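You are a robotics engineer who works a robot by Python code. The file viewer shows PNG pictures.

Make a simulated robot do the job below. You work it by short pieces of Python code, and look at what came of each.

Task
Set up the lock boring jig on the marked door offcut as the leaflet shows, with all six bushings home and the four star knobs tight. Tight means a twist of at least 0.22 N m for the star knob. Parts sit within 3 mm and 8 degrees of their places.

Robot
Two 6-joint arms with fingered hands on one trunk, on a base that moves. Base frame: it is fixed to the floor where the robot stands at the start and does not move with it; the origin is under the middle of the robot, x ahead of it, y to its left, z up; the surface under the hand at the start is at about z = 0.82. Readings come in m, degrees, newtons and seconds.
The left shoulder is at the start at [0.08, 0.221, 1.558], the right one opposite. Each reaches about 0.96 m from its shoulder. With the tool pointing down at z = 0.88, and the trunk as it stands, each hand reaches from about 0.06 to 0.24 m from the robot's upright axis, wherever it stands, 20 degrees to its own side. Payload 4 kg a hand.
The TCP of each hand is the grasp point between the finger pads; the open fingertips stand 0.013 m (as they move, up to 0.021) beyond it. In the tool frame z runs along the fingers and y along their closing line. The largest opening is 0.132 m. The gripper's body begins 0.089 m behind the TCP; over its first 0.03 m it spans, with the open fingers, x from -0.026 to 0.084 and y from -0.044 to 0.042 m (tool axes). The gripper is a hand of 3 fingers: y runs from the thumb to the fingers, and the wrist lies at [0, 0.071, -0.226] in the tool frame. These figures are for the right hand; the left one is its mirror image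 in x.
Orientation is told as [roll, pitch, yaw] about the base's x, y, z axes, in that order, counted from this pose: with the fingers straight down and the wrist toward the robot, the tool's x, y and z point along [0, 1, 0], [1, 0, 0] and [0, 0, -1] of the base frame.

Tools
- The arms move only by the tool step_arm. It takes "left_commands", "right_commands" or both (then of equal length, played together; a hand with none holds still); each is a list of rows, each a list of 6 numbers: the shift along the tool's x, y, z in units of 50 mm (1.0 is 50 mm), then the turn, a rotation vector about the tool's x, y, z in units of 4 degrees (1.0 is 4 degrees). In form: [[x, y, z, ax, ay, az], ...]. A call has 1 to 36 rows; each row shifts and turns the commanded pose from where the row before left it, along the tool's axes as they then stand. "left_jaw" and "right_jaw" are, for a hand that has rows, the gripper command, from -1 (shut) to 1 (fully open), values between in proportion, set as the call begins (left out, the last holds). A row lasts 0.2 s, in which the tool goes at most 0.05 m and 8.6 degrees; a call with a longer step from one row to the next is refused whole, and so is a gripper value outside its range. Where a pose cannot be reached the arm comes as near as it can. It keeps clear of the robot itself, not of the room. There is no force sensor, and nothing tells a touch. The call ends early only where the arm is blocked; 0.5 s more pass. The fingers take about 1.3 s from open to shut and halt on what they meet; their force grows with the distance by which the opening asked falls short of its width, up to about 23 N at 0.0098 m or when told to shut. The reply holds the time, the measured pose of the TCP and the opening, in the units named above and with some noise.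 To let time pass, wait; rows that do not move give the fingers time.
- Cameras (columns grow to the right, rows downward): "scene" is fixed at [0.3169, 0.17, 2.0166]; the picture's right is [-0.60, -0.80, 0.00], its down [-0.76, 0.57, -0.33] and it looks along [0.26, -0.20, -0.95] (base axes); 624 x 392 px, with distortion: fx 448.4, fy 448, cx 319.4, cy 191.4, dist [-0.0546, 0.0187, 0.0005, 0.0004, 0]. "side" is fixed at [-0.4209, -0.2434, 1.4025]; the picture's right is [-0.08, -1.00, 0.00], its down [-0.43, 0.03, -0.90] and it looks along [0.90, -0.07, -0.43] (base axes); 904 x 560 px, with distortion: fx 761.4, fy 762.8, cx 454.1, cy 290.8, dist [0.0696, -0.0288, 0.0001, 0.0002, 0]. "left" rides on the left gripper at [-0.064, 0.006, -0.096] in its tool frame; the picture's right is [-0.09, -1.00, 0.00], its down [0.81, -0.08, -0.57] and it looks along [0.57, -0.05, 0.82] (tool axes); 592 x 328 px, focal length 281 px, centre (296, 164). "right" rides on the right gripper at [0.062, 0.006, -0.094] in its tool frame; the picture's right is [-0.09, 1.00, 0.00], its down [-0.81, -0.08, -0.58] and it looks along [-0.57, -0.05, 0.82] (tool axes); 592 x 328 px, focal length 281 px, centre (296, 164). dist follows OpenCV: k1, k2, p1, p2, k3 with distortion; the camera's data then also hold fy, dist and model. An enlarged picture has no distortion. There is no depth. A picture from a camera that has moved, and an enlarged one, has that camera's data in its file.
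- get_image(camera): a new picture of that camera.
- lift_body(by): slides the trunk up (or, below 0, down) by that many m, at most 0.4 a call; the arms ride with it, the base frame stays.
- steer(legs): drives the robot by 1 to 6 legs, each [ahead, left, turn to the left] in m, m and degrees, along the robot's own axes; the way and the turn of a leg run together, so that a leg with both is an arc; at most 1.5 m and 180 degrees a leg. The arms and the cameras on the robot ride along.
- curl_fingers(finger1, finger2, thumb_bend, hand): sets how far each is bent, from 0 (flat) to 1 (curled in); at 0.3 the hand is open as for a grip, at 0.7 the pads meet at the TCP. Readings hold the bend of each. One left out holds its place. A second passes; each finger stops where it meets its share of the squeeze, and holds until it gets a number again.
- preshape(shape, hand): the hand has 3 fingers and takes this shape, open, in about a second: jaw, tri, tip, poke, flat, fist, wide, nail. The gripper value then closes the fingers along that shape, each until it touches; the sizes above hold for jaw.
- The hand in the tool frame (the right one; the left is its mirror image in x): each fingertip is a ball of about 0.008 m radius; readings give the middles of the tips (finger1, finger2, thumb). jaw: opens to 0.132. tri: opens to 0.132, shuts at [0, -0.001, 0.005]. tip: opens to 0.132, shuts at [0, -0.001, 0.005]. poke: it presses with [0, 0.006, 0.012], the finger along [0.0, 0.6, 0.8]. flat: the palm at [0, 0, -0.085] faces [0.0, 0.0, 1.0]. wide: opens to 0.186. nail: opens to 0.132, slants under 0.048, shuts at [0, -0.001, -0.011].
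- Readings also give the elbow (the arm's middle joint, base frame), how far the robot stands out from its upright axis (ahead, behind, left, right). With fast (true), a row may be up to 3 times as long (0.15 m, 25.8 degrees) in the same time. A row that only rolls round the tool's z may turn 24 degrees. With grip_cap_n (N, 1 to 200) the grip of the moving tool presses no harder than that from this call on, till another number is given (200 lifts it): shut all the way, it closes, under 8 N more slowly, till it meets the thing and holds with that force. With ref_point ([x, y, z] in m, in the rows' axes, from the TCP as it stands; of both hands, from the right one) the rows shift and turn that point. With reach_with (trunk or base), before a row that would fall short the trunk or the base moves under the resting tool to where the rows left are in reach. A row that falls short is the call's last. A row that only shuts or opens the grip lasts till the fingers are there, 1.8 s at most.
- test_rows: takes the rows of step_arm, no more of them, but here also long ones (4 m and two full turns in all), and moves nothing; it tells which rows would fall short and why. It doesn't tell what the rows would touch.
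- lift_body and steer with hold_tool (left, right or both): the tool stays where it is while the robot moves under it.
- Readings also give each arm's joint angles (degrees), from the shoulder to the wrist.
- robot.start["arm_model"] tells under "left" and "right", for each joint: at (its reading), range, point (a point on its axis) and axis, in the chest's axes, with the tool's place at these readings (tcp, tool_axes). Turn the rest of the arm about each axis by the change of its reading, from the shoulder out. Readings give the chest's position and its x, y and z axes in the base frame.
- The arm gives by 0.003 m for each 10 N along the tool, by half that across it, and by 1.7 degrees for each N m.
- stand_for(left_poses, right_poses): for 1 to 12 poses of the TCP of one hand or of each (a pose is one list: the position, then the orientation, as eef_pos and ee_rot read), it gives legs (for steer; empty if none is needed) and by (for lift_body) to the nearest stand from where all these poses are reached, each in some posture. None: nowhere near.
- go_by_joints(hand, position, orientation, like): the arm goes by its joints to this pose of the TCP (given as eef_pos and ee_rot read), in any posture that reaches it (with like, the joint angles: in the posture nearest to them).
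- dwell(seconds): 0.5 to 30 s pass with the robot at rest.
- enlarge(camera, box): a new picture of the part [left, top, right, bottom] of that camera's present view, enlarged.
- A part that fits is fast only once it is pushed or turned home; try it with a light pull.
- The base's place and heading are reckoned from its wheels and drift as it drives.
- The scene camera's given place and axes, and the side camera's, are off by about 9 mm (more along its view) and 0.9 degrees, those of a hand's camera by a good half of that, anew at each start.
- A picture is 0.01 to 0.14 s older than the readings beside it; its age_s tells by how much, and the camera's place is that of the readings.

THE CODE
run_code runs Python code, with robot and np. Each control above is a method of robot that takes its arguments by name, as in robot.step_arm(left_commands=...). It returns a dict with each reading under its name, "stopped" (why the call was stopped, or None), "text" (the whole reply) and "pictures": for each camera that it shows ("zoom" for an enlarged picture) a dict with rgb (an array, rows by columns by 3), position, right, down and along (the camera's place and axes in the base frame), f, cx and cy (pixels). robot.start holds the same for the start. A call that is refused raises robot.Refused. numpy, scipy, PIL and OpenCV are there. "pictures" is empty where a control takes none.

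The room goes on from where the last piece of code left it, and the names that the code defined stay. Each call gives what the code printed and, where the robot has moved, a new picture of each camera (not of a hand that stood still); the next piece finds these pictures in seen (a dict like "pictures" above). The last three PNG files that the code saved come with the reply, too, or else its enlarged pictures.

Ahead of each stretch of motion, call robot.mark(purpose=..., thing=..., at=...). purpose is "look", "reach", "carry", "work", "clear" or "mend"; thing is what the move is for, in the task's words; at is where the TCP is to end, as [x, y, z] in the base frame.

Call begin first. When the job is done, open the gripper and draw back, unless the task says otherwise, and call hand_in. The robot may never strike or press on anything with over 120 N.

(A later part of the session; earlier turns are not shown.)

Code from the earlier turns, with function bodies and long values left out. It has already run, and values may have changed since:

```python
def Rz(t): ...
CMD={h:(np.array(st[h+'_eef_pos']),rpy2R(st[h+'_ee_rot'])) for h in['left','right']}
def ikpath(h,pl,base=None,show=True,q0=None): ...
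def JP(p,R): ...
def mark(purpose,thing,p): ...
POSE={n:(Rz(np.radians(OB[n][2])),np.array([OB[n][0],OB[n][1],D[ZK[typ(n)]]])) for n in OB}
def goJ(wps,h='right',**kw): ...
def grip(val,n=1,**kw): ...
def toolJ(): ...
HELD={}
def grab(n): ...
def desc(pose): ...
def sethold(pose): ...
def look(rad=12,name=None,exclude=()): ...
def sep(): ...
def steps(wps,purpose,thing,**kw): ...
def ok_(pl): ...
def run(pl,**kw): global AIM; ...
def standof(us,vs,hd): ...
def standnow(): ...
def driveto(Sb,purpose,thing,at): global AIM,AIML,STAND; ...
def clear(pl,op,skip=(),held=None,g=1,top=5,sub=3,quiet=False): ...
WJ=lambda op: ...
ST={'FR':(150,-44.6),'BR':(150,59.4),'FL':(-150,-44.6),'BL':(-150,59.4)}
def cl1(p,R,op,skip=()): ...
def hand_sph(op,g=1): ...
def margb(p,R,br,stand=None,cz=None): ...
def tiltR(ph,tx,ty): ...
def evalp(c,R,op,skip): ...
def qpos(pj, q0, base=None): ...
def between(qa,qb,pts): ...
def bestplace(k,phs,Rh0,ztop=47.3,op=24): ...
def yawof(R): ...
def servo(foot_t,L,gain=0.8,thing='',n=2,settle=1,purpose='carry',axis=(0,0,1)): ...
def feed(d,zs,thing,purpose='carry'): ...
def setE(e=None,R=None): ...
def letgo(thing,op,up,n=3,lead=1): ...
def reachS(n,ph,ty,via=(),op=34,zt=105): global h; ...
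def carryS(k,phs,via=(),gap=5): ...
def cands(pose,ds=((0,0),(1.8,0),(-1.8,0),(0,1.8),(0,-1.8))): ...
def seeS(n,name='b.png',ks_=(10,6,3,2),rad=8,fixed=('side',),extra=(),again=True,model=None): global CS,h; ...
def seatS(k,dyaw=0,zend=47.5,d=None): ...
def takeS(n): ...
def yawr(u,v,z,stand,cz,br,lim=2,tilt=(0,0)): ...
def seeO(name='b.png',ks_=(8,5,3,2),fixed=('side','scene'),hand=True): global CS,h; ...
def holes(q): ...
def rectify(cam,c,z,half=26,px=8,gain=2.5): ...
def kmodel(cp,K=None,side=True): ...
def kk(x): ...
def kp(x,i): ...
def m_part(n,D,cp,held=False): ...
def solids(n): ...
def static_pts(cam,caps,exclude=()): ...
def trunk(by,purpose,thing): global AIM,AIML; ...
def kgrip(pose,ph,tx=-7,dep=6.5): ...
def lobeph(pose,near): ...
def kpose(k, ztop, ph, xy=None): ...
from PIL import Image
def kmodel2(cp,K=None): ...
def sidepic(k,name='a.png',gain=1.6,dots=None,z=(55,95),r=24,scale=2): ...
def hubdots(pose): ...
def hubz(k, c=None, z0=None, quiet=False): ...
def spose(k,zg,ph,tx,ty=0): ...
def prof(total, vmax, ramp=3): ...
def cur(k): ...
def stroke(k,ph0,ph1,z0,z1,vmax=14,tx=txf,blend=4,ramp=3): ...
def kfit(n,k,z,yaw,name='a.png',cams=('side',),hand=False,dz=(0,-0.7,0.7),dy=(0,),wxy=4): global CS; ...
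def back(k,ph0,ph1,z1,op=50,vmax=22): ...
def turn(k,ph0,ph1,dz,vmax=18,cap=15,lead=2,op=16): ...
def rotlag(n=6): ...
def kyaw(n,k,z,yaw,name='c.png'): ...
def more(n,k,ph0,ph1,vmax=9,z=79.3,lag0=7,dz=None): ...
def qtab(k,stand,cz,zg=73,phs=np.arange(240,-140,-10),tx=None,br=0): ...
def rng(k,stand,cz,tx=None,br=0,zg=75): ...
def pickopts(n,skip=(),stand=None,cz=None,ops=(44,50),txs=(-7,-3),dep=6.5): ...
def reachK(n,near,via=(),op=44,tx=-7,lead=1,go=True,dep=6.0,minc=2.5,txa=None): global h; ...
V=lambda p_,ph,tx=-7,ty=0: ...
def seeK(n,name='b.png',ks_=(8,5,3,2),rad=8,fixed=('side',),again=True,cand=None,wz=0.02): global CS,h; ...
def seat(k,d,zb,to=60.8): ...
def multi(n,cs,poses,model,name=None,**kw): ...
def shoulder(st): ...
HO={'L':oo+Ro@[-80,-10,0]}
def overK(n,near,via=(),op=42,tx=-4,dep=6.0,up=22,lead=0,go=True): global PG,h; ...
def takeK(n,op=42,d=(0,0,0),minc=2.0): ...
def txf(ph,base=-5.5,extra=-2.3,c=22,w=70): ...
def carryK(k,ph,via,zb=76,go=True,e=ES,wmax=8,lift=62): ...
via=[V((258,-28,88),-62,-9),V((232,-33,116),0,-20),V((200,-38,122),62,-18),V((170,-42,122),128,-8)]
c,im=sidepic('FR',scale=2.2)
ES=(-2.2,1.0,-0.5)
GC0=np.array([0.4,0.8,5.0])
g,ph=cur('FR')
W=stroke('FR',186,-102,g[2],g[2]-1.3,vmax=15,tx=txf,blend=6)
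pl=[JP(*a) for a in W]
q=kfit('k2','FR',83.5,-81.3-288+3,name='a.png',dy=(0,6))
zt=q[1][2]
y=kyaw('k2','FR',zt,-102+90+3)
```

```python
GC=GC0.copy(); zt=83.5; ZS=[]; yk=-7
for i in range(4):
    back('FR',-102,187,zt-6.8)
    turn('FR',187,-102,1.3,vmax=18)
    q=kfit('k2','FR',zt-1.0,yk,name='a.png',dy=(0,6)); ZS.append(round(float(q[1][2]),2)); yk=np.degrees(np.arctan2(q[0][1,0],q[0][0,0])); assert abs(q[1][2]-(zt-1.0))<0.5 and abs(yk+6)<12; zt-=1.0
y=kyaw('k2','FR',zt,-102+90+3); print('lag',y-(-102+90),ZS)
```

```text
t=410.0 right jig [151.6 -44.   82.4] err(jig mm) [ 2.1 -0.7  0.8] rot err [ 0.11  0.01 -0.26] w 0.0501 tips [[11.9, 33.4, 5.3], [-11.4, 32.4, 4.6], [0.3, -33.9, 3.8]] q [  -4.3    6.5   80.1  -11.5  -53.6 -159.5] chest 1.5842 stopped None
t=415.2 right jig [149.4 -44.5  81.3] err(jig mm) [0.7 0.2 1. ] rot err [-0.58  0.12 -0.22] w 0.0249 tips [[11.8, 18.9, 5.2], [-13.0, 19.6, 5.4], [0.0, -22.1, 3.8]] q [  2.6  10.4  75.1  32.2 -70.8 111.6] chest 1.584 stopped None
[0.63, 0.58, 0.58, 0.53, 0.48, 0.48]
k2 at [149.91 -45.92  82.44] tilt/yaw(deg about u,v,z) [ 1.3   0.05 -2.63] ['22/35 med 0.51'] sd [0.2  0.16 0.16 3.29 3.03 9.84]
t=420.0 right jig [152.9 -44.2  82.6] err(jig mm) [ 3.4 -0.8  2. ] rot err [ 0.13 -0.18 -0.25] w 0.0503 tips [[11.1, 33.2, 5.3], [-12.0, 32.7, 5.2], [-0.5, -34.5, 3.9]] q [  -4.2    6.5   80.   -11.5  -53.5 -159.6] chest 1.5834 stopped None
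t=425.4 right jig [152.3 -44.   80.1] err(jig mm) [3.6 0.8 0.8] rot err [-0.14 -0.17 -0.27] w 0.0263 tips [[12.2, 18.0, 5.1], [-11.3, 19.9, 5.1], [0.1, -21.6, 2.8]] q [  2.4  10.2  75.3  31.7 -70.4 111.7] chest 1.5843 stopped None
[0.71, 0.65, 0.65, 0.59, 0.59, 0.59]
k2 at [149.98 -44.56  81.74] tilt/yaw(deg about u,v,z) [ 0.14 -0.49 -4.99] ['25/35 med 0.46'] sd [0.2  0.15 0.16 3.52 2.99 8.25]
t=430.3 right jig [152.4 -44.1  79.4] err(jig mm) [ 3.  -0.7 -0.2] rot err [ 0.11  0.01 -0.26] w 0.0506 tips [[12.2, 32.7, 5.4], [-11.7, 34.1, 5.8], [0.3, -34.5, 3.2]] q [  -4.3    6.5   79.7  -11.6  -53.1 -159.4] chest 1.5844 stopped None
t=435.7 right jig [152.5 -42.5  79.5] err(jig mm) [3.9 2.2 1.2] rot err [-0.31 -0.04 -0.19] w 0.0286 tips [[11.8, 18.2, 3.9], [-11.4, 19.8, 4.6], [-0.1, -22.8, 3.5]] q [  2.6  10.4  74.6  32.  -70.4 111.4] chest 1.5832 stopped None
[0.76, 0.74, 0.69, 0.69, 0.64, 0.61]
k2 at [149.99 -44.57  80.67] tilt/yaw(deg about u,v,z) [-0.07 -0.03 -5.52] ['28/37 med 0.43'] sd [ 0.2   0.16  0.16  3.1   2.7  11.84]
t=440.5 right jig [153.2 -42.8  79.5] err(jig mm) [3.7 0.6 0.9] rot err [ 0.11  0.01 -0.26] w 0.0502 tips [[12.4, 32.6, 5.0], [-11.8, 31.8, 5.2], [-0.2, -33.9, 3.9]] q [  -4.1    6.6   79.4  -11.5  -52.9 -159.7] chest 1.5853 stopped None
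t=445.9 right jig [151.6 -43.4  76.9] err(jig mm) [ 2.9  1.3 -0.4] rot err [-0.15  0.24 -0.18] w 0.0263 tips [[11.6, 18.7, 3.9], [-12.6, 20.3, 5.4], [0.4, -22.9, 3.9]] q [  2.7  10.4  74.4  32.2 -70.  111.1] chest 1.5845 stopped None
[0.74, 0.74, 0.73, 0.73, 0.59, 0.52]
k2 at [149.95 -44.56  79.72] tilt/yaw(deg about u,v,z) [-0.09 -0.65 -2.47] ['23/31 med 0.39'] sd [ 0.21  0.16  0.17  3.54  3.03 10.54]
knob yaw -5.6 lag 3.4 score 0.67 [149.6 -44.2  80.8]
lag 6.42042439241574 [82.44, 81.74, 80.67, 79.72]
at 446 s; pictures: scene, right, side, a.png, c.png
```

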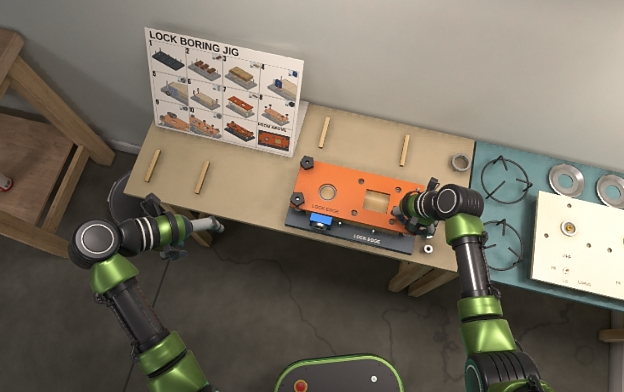

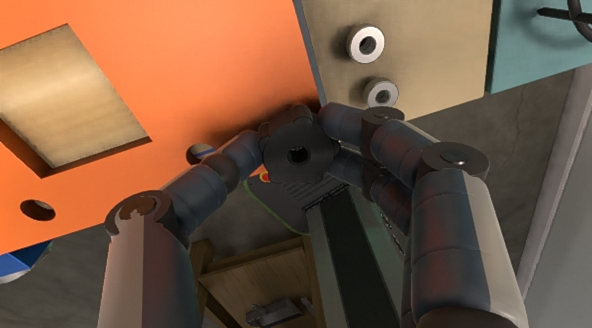

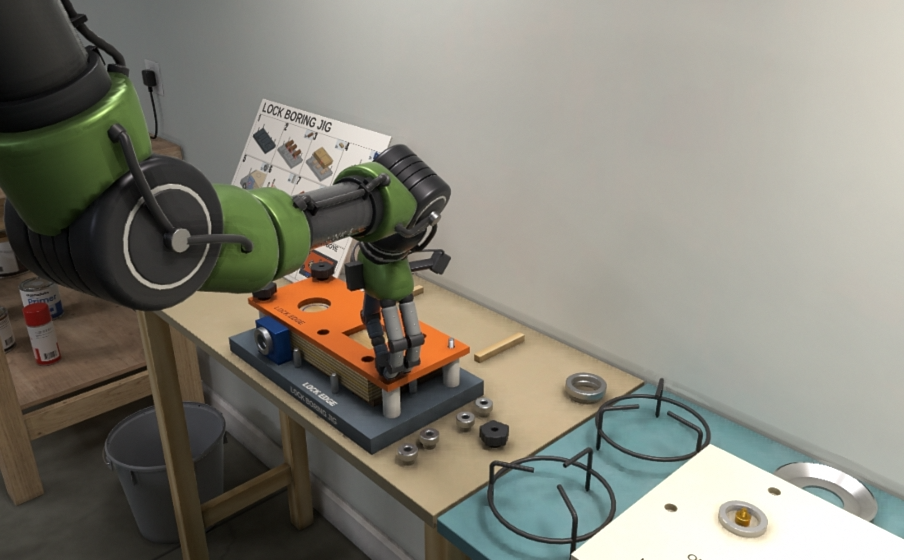

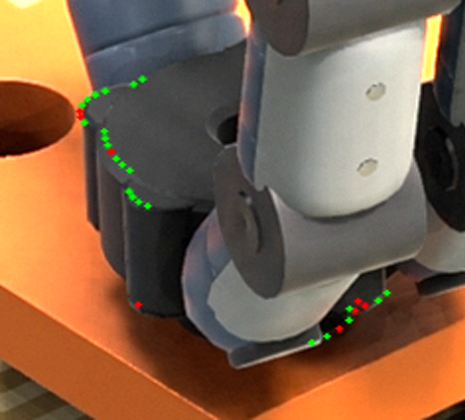

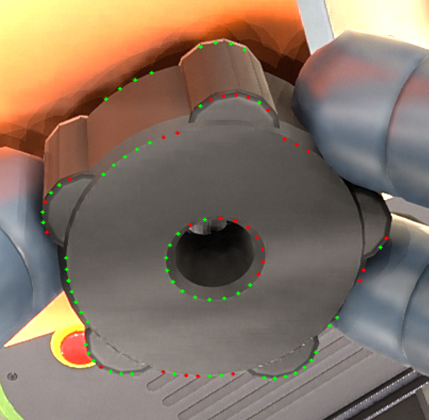

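```python
back('FR',-102,-26,zt-6.6,vmax=20)
turn('FR',-26,-128,0.3,vmax=10,cap=200,op=10)
y2=kyaw('k2','FR',79.3,-128+90+9); print('lag',y2-(-38))
```

```text
t=448.8 right jig [153.9 -46.3  77.2] err(jig mm) [ 4.1 -0.2 -0.6] rot err [-0.04  0.24 -0.34] w 0.0506 tips [[12.2, 31.7, 4.3], [-12.4, 33.6, 4.5], [0.1, -35.0, 3.5]] q [   1.3   19.5   61.9   23.3 -105.2   45.4] chest 1.5842 stopped None
t=453.0 right jig [149.3 -43.9  76.8] err(jig mm) [ 0.6  0.2 -0.7] rot err [-0.24  0.34  0.8 ] w 0.0282 tips [[12.7, 19.8, 3.9], [-11.5, 19.2, 3.7], [-0.3, -22.5, 2.7]] q [  0.9   7.6  77.8  22.9 -58.1 137.7] chest 1.584 stopped None
knob yaw -24.5 lag 4.5 score 0.81 [151.4 -45.4  79. ]
lag 13.518310281490887
at 453 s; pictures: scene, right, side, c.png
```

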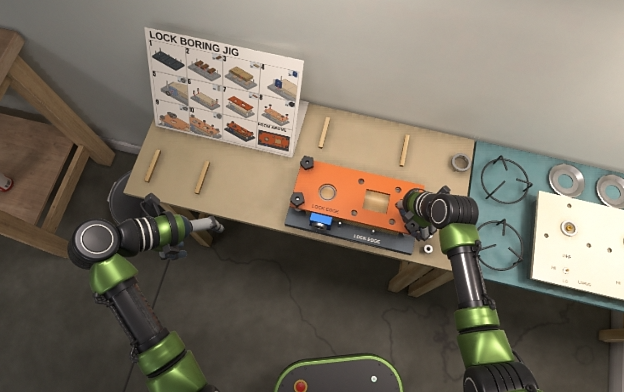

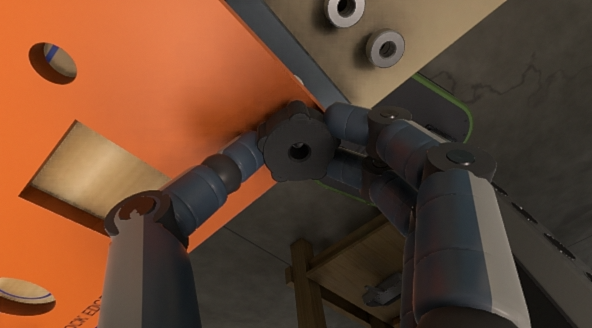

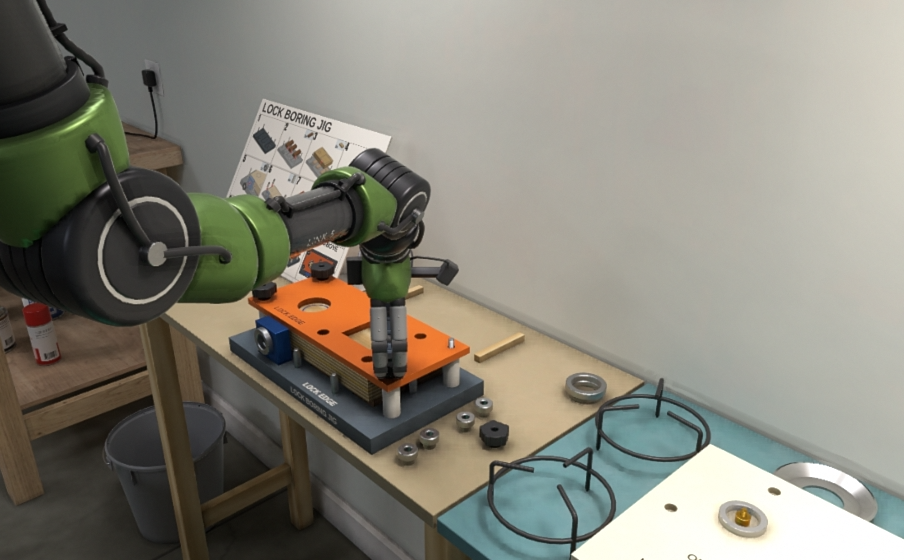

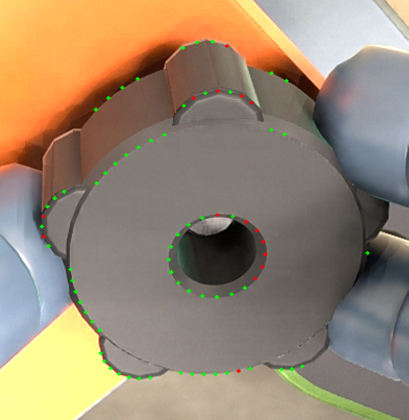

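```python
POSE['k2']=(Rz(np.radians(-23)),np.r_[ST['FR'],79.25]); st=standnow(); print(shoulder(st))
for sh in[(325,-400),(300,-400),(270,-400)]:
    s_=standof(*sh,st[2]); print('shoulder',sh,np.round(s_)); rng('BR',s_,1.584,zg=79); rng('BR',s_,1.584,zg=72)
    PH=(-240,-210,-180,-150,-120,-90,-60); mg=lambda p:[round(margb(p,tiltR(ph,-4,0),0,s_,1.584)) for ph in PH]
    print('lb',mg((270,200,-2)),'L',mg(HO['L']+[0,0,12]),'Lhi',mg(HO['L']+[0,0,50]))
    print('s',[mg(HO[k]+[0,0,12]) for k in('s1','s2','s3','s4')]); print('b',[mg(POSE[k][1]) for k in('b1','b2','b3','b4')])
pickopts('k3',stand=standof(300,-400,st[2]),cz=1.584,ops=(44,),dep=6)
Image.fromarray(np.zeros((8,8,3),np.uint8)).save('a.png')
```

```text
[ 322.7144 -481.2237]
shoulder (325, -400) [ 140. -543.   19.]
BR cz 1.584 ph range 190 -148 q5 min -110.9 at 20 q5 max -51 q1 -7.0 3.0 q2 11.0 27.0 q3 52.0 75.0 nan 0
BR cz 1.584 ph range 190 -148 q5 min -109.3 at 20 q5 max -50 q1 -7.0 3.0 q2 11.0 27.0 q3 50.0 74.0 nan 0
lb [-99, -99, -99, -99, -99, -99, -99] L [-99, 7, 14, 17, 15, 14, 8] Lhi [7, 15, 20, 14, 13, 20, 15]
s [[20, 24, 27, 10, 18, 26, 23], [5, 13, 18, 2, 19, 15, 9], [25, 31, 30, -5, 23, 26, 27], [19, 23, 26, -3, 25, 22, 18]]
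b [[21, 19, 15, 13, 15, 19, 24], [25, 22, 19, 15, 21, 25, 23], [19, 23, 18, 20, 22, 19, 15], [13, 17, 18, 19, 17, 13, 5]]
shoulder (300, -400) [ 115. -543.   19.]
BR cz 1.584 ph range 186 -150 q5 min -112.0 at 18 q5 max -52 q1 -5.0 6.0 q2 9.0 25.0 q3 55.0 77.0 nan 0
BR cz 1.584 ph range 186 -150 q5 min -110.5 at 18 q5 max -51 q1 -5.0 6.0 q2 9.0 25.0 q3 53.0 76.0 nan 0
lb [-99, -99, -99, -99, -99, -99, -99] L [3, 13, 18, 14, 17, 17, 12] Lhi [13, 18, 23, 12, 15, 22, 18]
s [[22, 26, 29, 7, 21, 28, 25], [10, 16, 20, -2, 21, 18, 12], [26, 29, 27, -7, 21, 24, 25], [21, 25, 27, 1, 26, 24, 19]]
b [[18, 15, 12, 12, 15, 19, 23], [25, 20, 17, 18, 21, 25, 23], [20, 23, 13, 25, 23, 20, 15], [14, 18, 13, 20, 18, 13, 6]]
shoulder (270, -400) [  85. -543.   19.]
BR cz 1.584 ph range 182 -154 q5 min -113.0 at 14 q5 max -52 q1 -1.0 10.0 q2 8.0 23.0 q3 58.0 79.0 nan 0
BR cz 1.584 ph range 184 -154 q5 min -111.5 at 14 q5 max -51 q1 -1.0 10.0 q2 8.0 23.0 q3 56.0 77.0 nan 0
lb [-99, -99, -99, -99, -99, -99, -99] L [11, 17, 21, 10, 20, 20, 16] Lhi [17, 22, 26, 8, 18, 25, 21]
s [[23, 28, 31, 2, 25, 29, 27], [15, 20, 23, -6, 23, 20, 15], [26, 26, 22, -1, 19, 23, 22], [23, 27, 22, 6, 27, 25, 21]]
b [[17, 13, 10, 11, 14, 18, 23], [23, 19, 9, 17, 20, 25, 23], [22, 24, 6, 25, 23, 20, 16], [16, 19, 6, 20, 18, 13, 7]]
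k3 -234 marg 22 [  7.   9.  61. -40. -63. -94.] [(-7, 44, 'b3', -3.7), (-3, 44, 'b3', -5.2)]
k3 -162 marg 9 [ 15.   4.  68.  11. -36. 163.] [(-7, 44, 'table', 3.8), (-3, 44, 'table', 6.1)]
k3 -90 marg 19 [ 21.  13.  57.  39. -73.  78.] [(-7, 44, 'b3', -8.4), (-3, 44, 'b3', -6.7)]
k3 -18 marg 9 [ 17.  26.  37.  14. -97.  21.] [(-7, 44, 'table', 3.8), (-3, 44, 'table', 6.1)]
k3 54 marg 12 [  9.  23.  41. -23. -94. -36.] [(-7, 44, 'b3', 2.4), (-3, 44, 'b3', 1.9)]
at 453 s; pictures: a.png
```

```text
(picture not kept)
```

```python
S3=standof(300,-400,st[2]); p,R=toolJ()
pl=[JP(p,R)]+goJ([(p+[0,0,26],R),V((178,-48,122),-95,-7)],ease=1.5); clear(pl[2:],44); ok_(pl); mark('clear','star knob',pl[-1][0]); run(pl,right_jaw=WJ(44))
p,R=toolJ(); driveto(S3,'reach','star knob',p+[S3[0]-st[0],S3[1]-st[1],0])
h=look(rad=30)
overK('k3',-18,via=[V((215,30,116),-55,-12)],op=44,tx=-6,go=False)
```

```text
clear [('k2', (13.4, 0.0, [0, -31, 4])), ('stud0', (29.3, 0.3, [0, -31, 4])), ('o', (34.1, 0.0, [0, -31, 4])), ('w', (44.3, 0.0, [0, -31, 4])), ('S1', (46.3, 0.0, [0, -31, 4]))]
t=455.9 right jig [182.8 -46.9 123.3] err(jig mm) [4.8 1.1 1.3] rot err [ 0.   -0.   -0.56] w 0.0445 tips [[11.7, 29.7, 5.3], [-11.4, 29.3, 6.1], [-0.1, -32.2, 4.5]] q [  6.    8.6  84.4  31.5 -82.6 106.9] chest 1.5835 stopped None
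leg [ 0.0837 -0.004 ] 0.0 stopped None stand [ 115.3 -545.4   18.8] wanted [ 115.4 -543.4   18.8]
t=458.0 right jig [160.   31.  123.2] err(jig mm) [ 2.3 -3.7  1.2] rot err [-0.07  0.05 -0.47] w 0.0445 tips [[11.7, 29.7, 5.3], [-11.4, 29.3, 6.1], [-0.1, -32.2, 4.5]] q [  6.    8.6  84.4  31.4 -82.6 107. ] chest 1.5847 stopped None
t=458.0 left jig [-330.7 -154.7  249.1] err(jig mm) [-0.1 -2.   1.3] rot err [ 0.19 -0.03 -0.03] w 0.0807 tips [[-12.1, 48.4, 5.4], [11.8, 47.2, 5.8], [0.6, -49.8, 5.0]] q [  27.9    9.9   97.    61.  -106.3   99.6] chest 1.5847 stopped None
loccam n 668 inl 461 med 0.51 sd [0.07 0.09 0.05 0.42 0.25 0.16]
tool (vision) [158.21  31.96 122.68] y-heading -95.14 z [ 0.122  -0.0171 -0.9924] E [-1.71 -1.76  0.27] [-0.4  -0.05  0.36]
right 15 rows; q min [   6.   10.   50.   14. -110.   24.] max [ 16.  20.  83.  32. -84. 105.] step 9.0 unreach 0
clear [('k3', (10.4, 13.0, [0, -31, 4])), ('b3', (25.6, 13.0, [0, -31, 4])), ('table', (26.3, 12.0, [0, -31, 4])), ('b2', (32.4, 13.0, [0, -35, -4]))]
[[161, 32, 122], [168, 32, 122], [177, 31, 120], [186, 31, 119], [195, 31, 118], [205, 30, 117], [214, 30, 115], [223, 29, 106], [232, 29, 96], [241, 28, 86], [250, 28, 75], [259, 27, 57], [260, 27, 28], [260, 27, 19], [260, 27, 19]]
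at 458 s; pictures: scene, right, left, side, 2401_zoom.png, 2402_zoom.png, 2403_zoom.png
```

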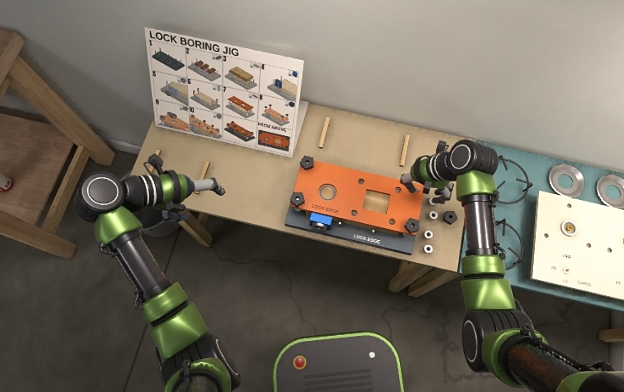

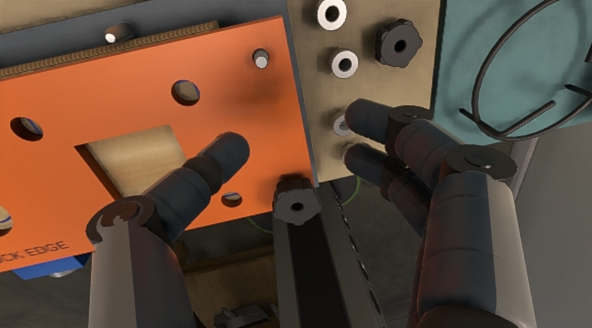

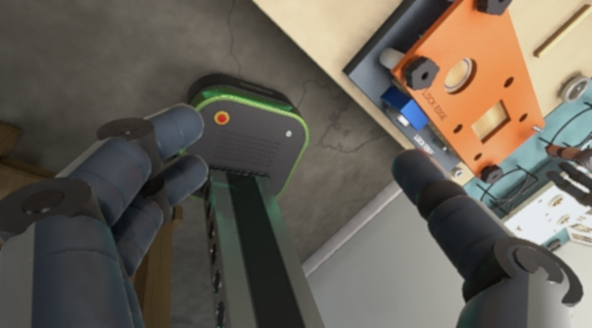

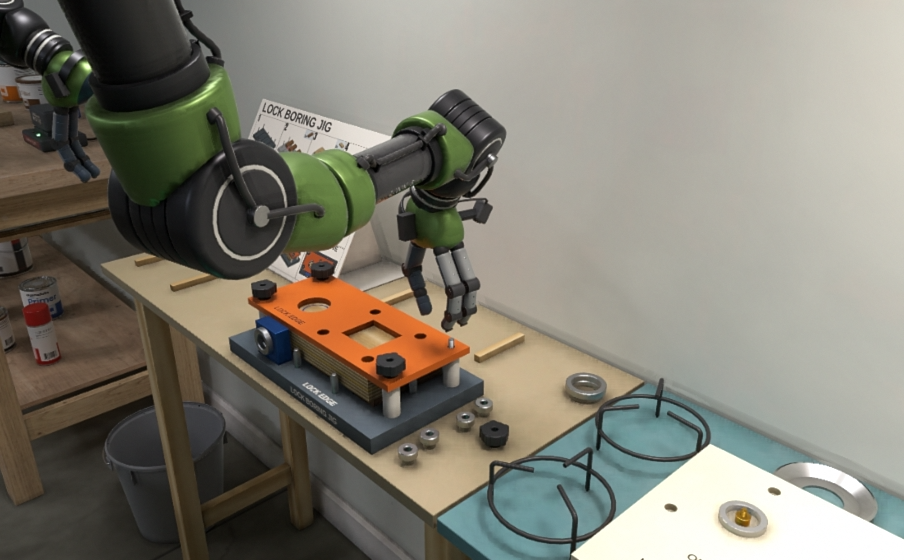

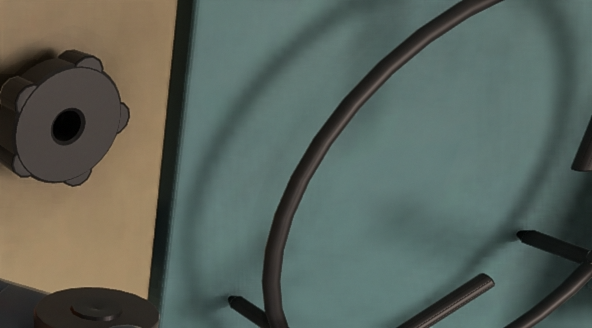

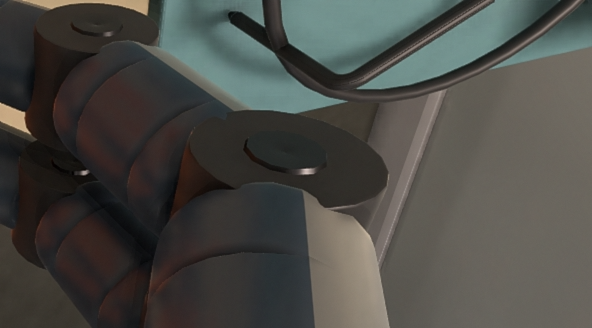

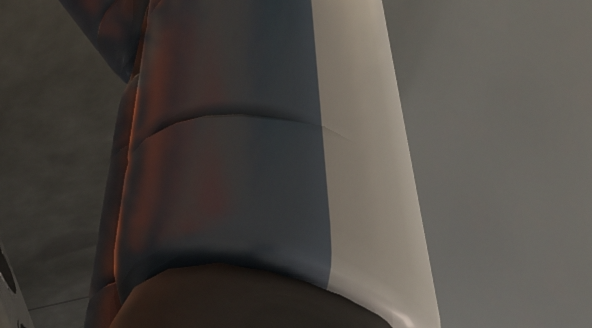

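```python
E0=(-1.6,1.0,-0.4)
reachK('k3',-18,via=[V((215,30,116),-55,-12)],op=48,tx=-6,lead=0,go=True)
```

```text
right 17 rows; q min [   6.   10.   41.   14. -110.   22.] max [ 16.  23.  83.  32. -83. 105.] step 9.0 unreach 0
clear [('table', (4.1, 13.0, [0, -33, 4])), ('k3', (4.9, 12.3, [-12, 32, 5])), ('b2', (19.6, 13.0, [0, -45, -21])), ('b3', (22.6, 12.0, [0, -33, 4])), ('b4', (33.0, 12.7, [12, 32, 5]))]
t=461.8 right jig [262.3  27.1  -3.8] err(jig mm) [ 2.1  0.2 -0.6] rot err [-0.26 -0.11 -0.25] w 0.0479 tips [[11.9, 32.0, 5.4], [-12.2, 32.1, 6.7], [-0.5, -32.3, 4.0]] q [ 16.3  21.7  43.5  13.4 -96.7  22.5] chest 1.5834 stopped None
loccam n 374 inl 291 med 0.43 sd [0.13 0.09 0.11 0.79 1.24 0.31]
tool (vision) [260.62  26.88  -4.25] y-heading -21.75 z [ 0.0398  0.0904 -0.9951] E [-1.2   1.03 -1.4 ] [-0.26 -0.14  0.43]
knob middle in tool [0.4 1.9 3.4]
at 462 s; pictures: scene, right, side, a.png
```

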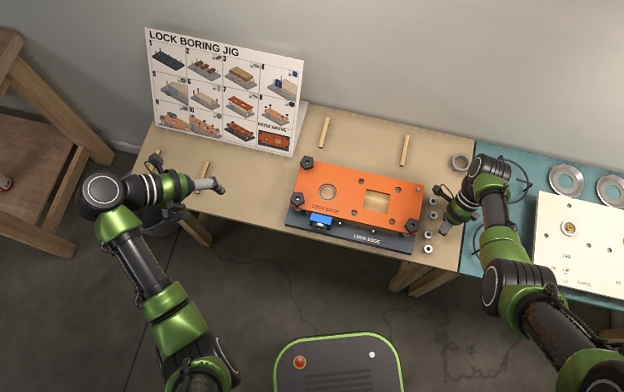

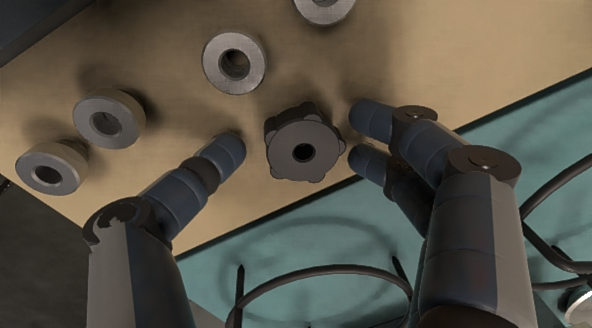

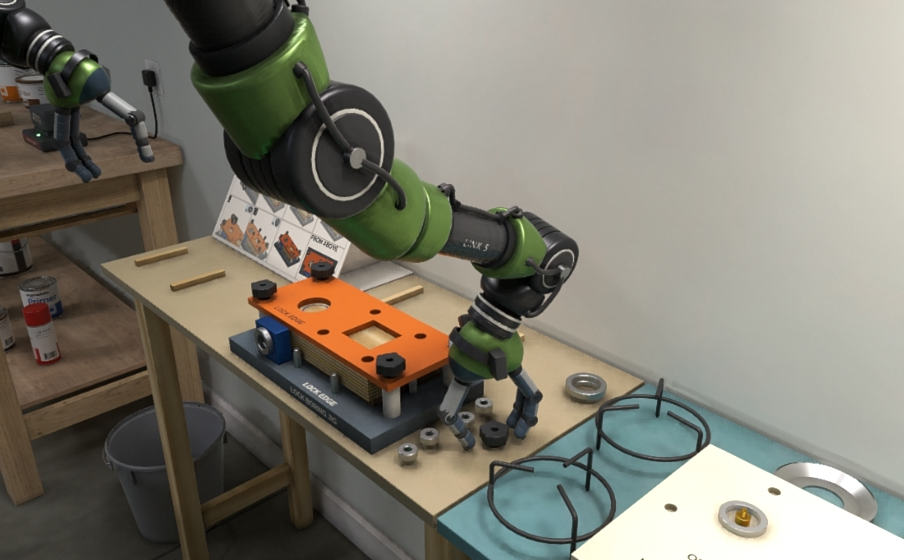

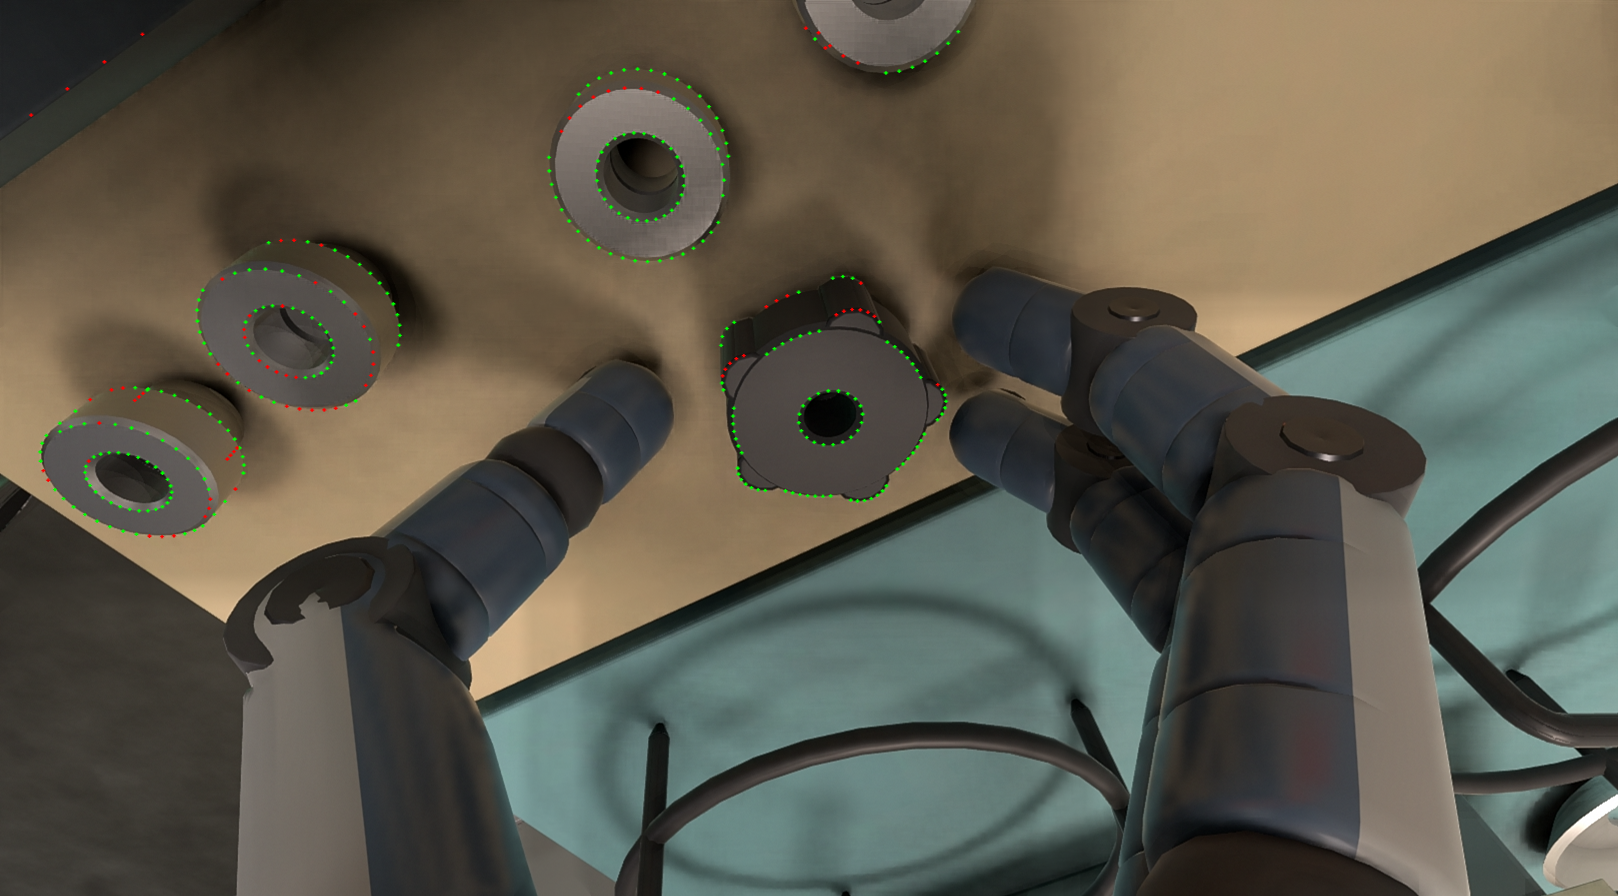

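```python
mark('reach','star knob',CMD['right'][0]); grip(WJ(16),1,grip_cap_n=15); print(sep())
q=seeK('k3',name='b.png'); POSE['k3']=q; grab('k3'); print(HELD['t'].round(2))
st=standnow(); rng('BR',st,1.584,zg=79)
via=[V((254,30,84),0,-11),V((228,38,114),50,-14),V((190,49,121),112,-8)]
carryK('BR',183,via,go=False,wmax=12,lift=48)
```

```text
t=463.0 right jig [262.3  27.1  -3.8] err(jig mm) [1.7 0.2 0.4] rot err [ 0.13 -0.05 -0.32] w 0.0272 tips [[12.1, 19.6, 4.8], [-12.6, 19.6, 4.4], [0.6, -21.8, 3.0]] q [ 16.3  21.7  43.5  13.4 -96.7  22.5] chest 1.5834 stopped None
41.4
loccam n 272 inl 219 med 0.47 sd [0.41 0.1  0.11 0.9  3.59 0.4 ]
tool (vision) [260.52  26.99  -3.42] y-heading -21.63 z [ 0.0519  0.0929 -0.9943] E [-1.29  1.14 -0.58] [-0.13 -0.84  0.48]
[0.67, 0.64, 0.63, 0.32, 0.24]
k3 at [260.16  27.77  -0.6 ] tilt/yaw(deg about u,v,z) [ 1.22 -0.13 -6.01] ['50/90 med 0.52', '83/108 med 0.33'] sd [0.02 0.02 0.02 2.19 1.61 2.96]
bottom [260.24  28.24 -22.59]
[ 0.59  0.89 -2.75]
BR cz 1.584 ph range 186 -150 q5 min -112.1 at 18 q5 max -52 q1 -5.0 6.0 q2 9.0 25.0 q3 55.0 77.0 nan 0
right 23 rows; q min [  -1.    8.   44.  -32. -115. -160.] max [ 16.  22.  84.  13. -54.  24.] step 13.0 unreach 0
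clear [('stud1', (8.8, 20.0, 'held')), ('o', (18.7, 20.0, 'held')), ('b3', (20.5, 0.0, 'held')), ('table', (25.3, 0.0, 'held')), ('S2', (28.5, 20.0, 'held'))]
[[261, 27, 0], [261, 27, 9], [260, 27, 21], [258, 28, 58], [255, 30, 77], [250, 31, 89], [244, 33, 96], [238, 35, 103], [232, 37, 110], [225, 39, 114], [218, 41, 116], [211, 43, 117], [204, 45, 118], [197, 47, 120], [190, 49, 121], [183, 51, 120], [177, 53, 120], [170, 54, 119], [164, 56, 119], [157, 58, 118], [150, 60, 108], [149, 60, 95], [149, 60, 95]]
at 463 s; pictures: scene, right, side, b.png
```

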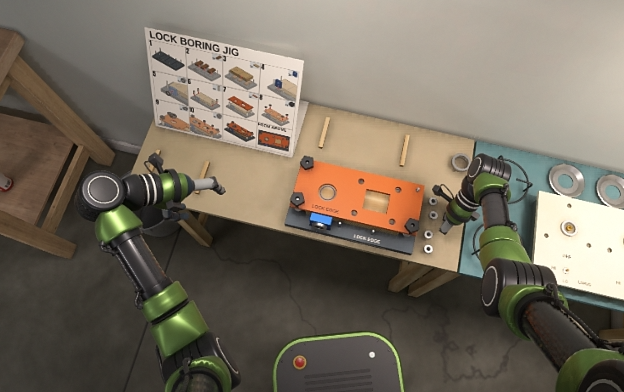

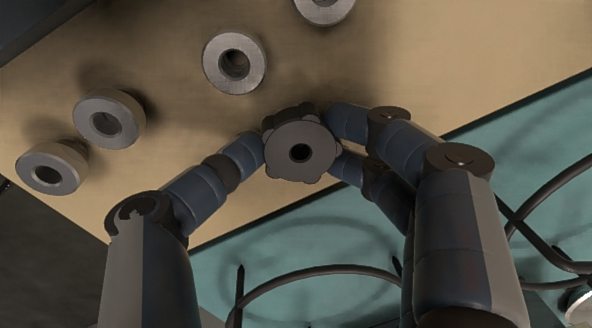

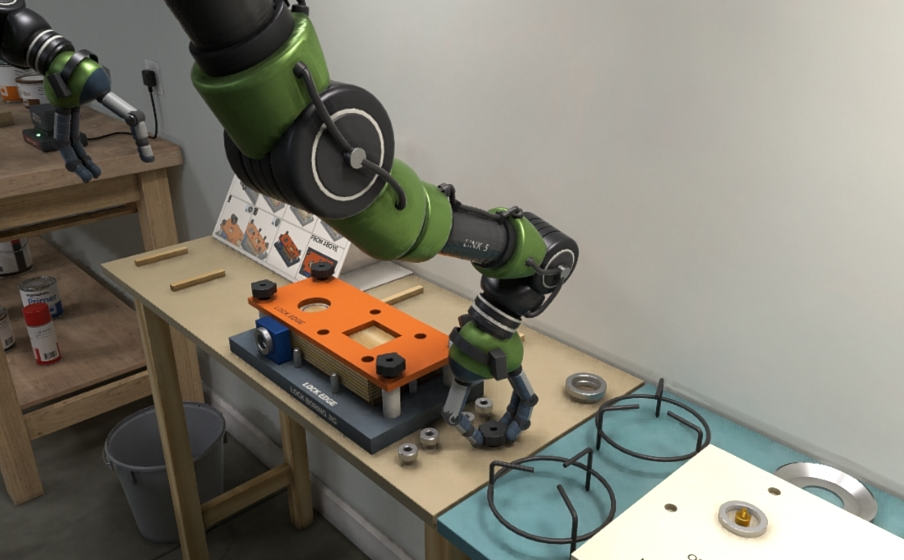

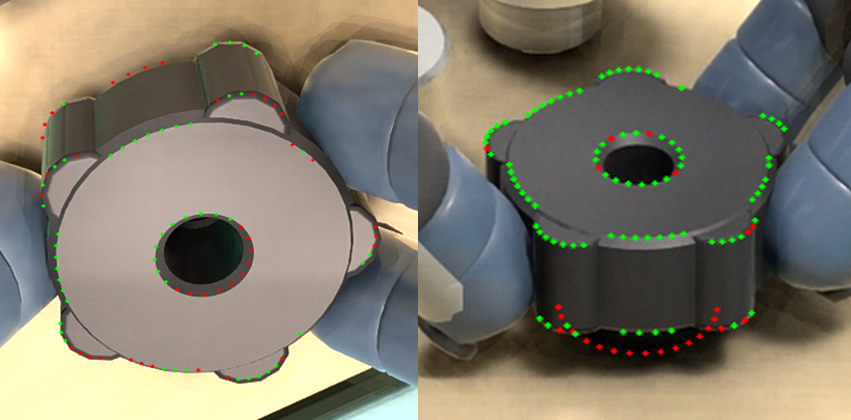

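```python
via=[V((254,30,84),0,-15),V((228,38,114),50,-18),V((190,49,121),112,-9)]
carryK('BR',183,via,go=True,wmax=12,lift=48,e=(-1.9,1.5,-0.3))
print(desc(POSE['k3'])); q=seeK('k3'); c,im=sidepic('BR',dots=hubdots(q),scale=2.2,z=(55,100))
```

```text
right 23 rows; q min [  -1.    8.   44.  -31. -112. -160.] max [ 16.  22.  84.  13. -54.  24.] step 13.0 unreach 0
clear [('stud1', (8.8, 20.0, 'held')), ('o', (18.7, 20.0, 'held')), ('b3', (20.6, 0.0, 'held')), ('table', (25.4, 0.0, 'held')), ('S2', (28.5, 20.0, 'held'))]
t=467.9 right jig [150.4  58.2  94.3] err(jig mm) [ 0.4 -1.5 -0.7] rot err [ 0.21  1.04 -0.56] w 0.0272 tips [[12.1, 19.6, 4.8], [-11.8, 19.0, 5.9], [0.6, -21.8, 3.0]] q [  -0.1    7.4   81.    -9.7  -54.  -159.7] chest 1.5834 stopped None
at [150.   59.4  98. ] tilt/yaw(deg about u,v,z) [   0.     0.  -161.3]
loccam n 359 inl 258 med 0.41 sd [0.05 0.11 0.08 0.62 0.29 0.24]
tool (vision) [147.75  59.04  94.58] y-heading -176.85 z [-0.0309 -0.0826 -0.9961] E [-3.47  0.51 -0.91] [0.05 0.13 0.45]
[0.64, 0.64, 0.63, 0.63, 0.6]
k3 at [148.49  58.08  97.52] tilt/yaw(deg about u,v,z) [  -3.24   -2.29 -161.99] ['54/91 med 0.55', '40/55 med 0.49'] sd [0.04 0.02 0.05 3.03 2.   2.62]
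bottom [147.73  57.33  75.55]
at 468 s; pictures: scene, right, side, b.png, a.png
```

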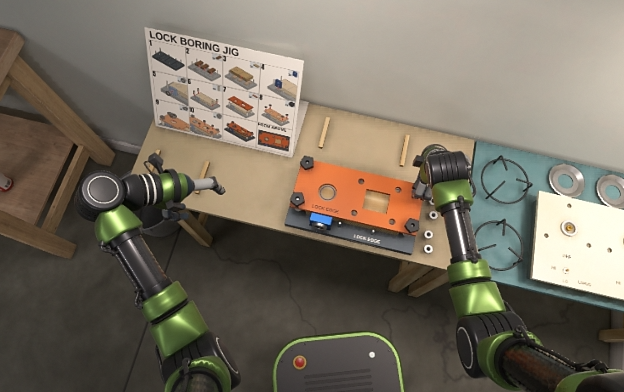

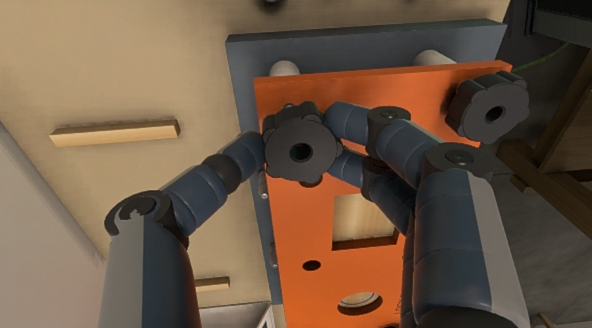

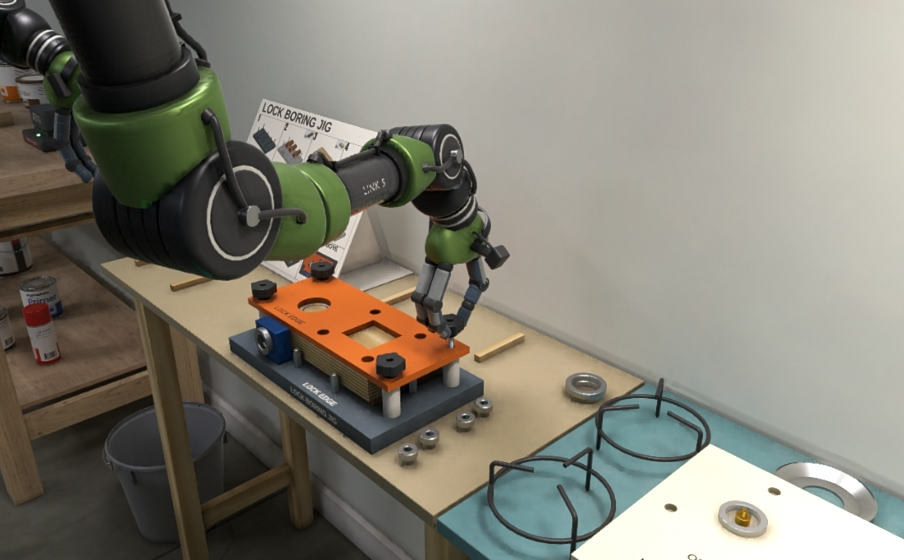

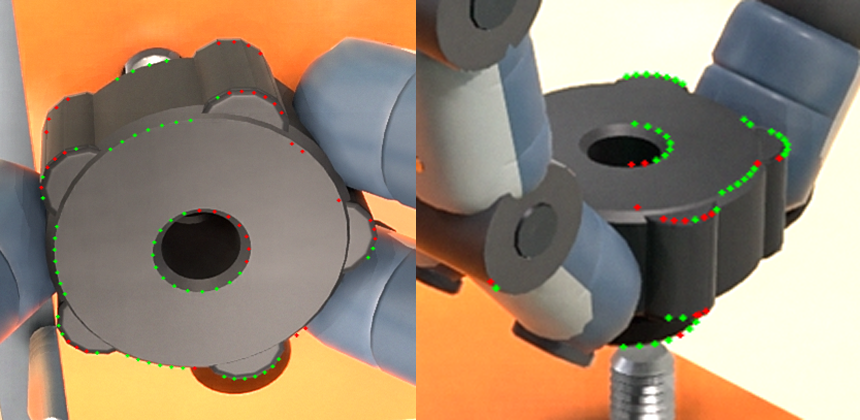

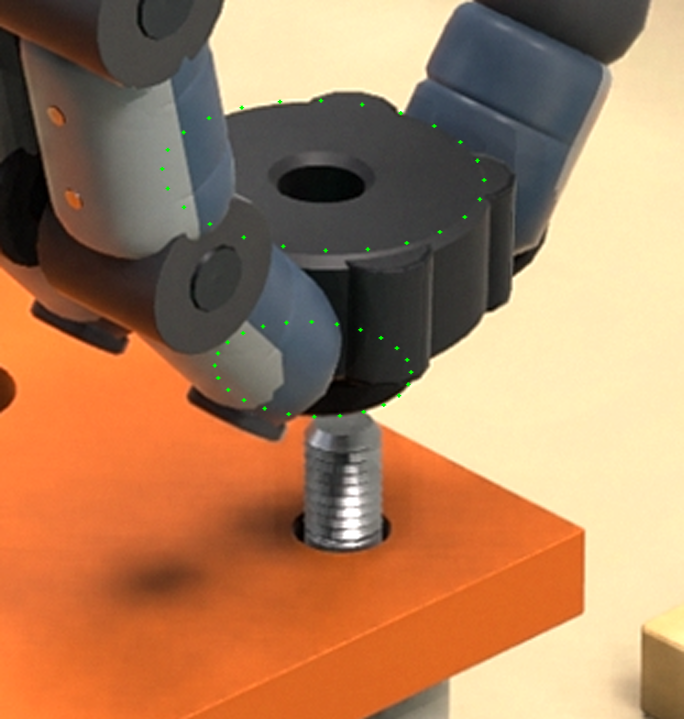

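```python
sethold(q); servo((*ST['BR'],71.8),22,0.85,'star knob',n=3,settle=1)
q=seeK('k3'); c,im=sidepic('BR',dots=hubdots(q),scale=2.2,z=(55,100))
```

```text
in hand [ 0.58  1.23 -2.87] [ -23.4 -178.1   -4.4]
t=468.9 right jig [152.3  58.5  91. ] err(jig mm) [ 3.3 -1.6  0.1] rot err [-0.39  0.05 -0.49] w 0.0272 tips [[12.1, 19.6, 4.8], [-11.8, 19.0, 5.9], [0.6, -21.8, 3.0]] q [  -1.2    7.    80.7  -13.1  -52.8 -157.9] chest 1.5836 stopped None
loccam n 358 inl 255 med 0.44 sd [0.06 0.11 0.08 0.61 0.33 0.22]
tool (vision) [149.27  59.49  91.59] y-heading -176.96 z [ 0.0044 -0.0544 -0.9985] E [-3.23 -0.14 -0.19] [-0.27  0.09  0.47]
[0.67, 0.67, 0.66, 0.65, 0.64]
k3 at [149.71  58.49  94.1 ] tilt/yaw(deg about u,v,z) [  -0.15    0.67 -161.88] ['53/91 med 0.46', '42/53 med 0.41'] sd [0.04 0.02 0.05 3.34 1.93 3.62]
bottom [149.64  58.66  72.1 ]
at 469 s; pictures: scene, right, side, b.png, a.png
```

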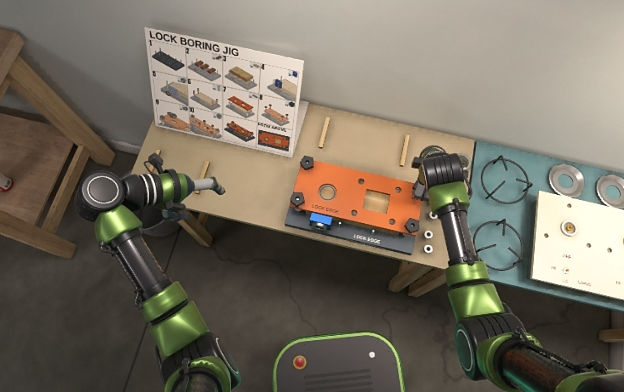

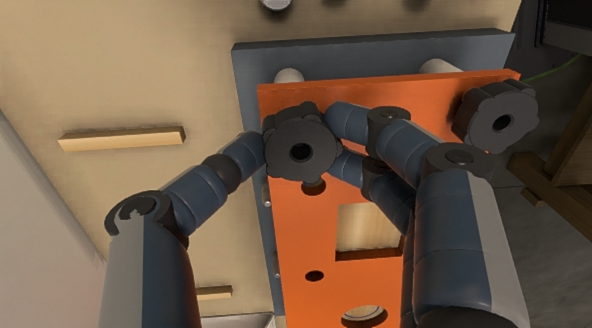

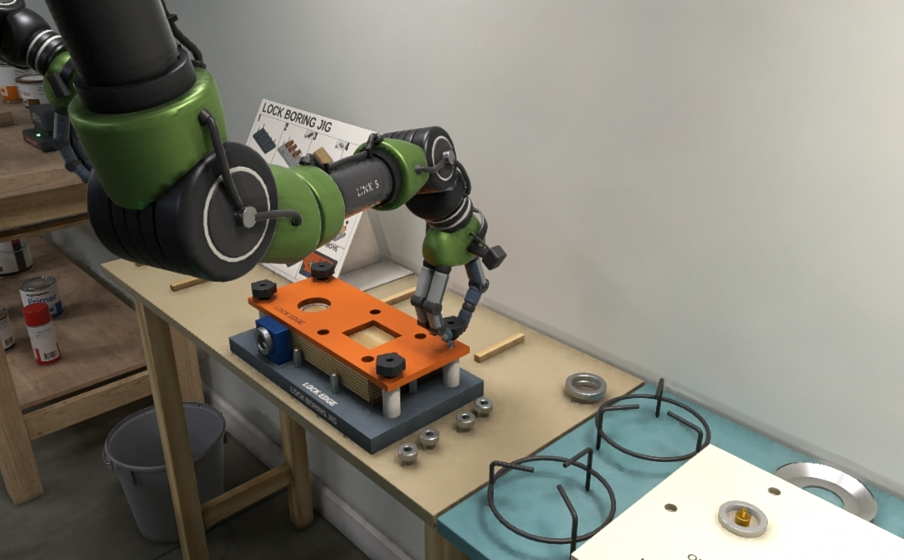

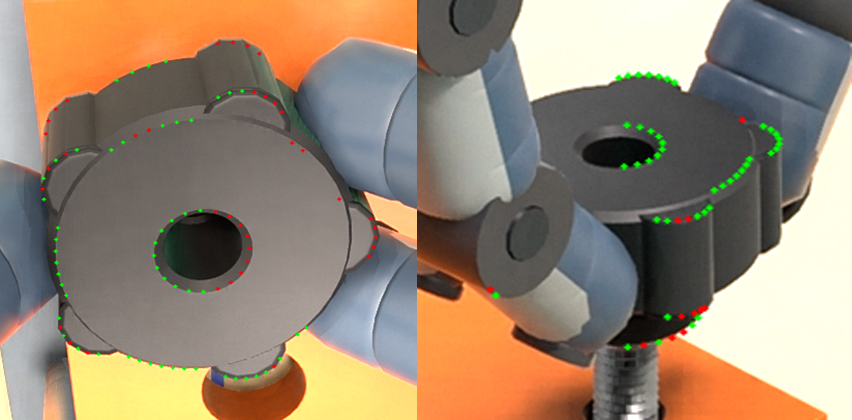

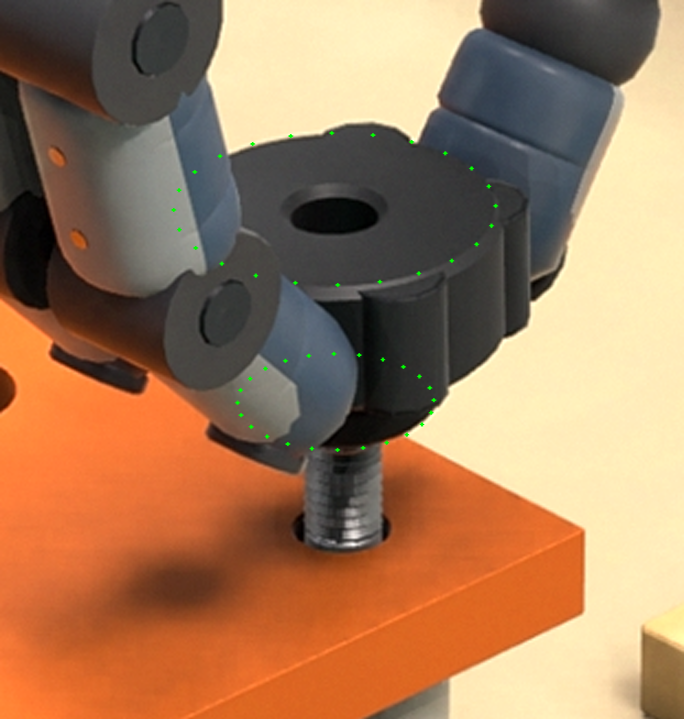

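```python
sethold(q); feed((0.3,0.55),[2,4.5,7.2,9.6,11.1,11.1],'star knob')
q=kfit('k3','BR',84.6,-162,name='b.png'); print(sep())
```

```text
in hand [ 0.39  1.16 -2.45] [ -23.6 -178.1   -5.6]
t=470.1 right jig [151.8  61.4  81.4] err(jig mm) [2.2 1.4 0.9] rot err [-0.08  0.08 -0.51] w 0.0271 tips [[12.1, 19.6, 4.8], [-11.8, 19.0, 5.9], [0.6, -21.8, 3.0]] q [  -1.2    7.5   78.4  -13.4  -51.  -157.4] chest 1.5842 stopped None
[0.78, 0.78, 0.74]
k3 at [149.94  59.38  84.44] tilt/yaw(deg about u,v,z) [  -0.36   -0.53 -163.06] ['42/54 med 0.26'] sd [0.18 0.18 0.14 2.77 2.39 8.38]
41.099999999999994
at 470 s; pictures: scene, right, side, b.png
```

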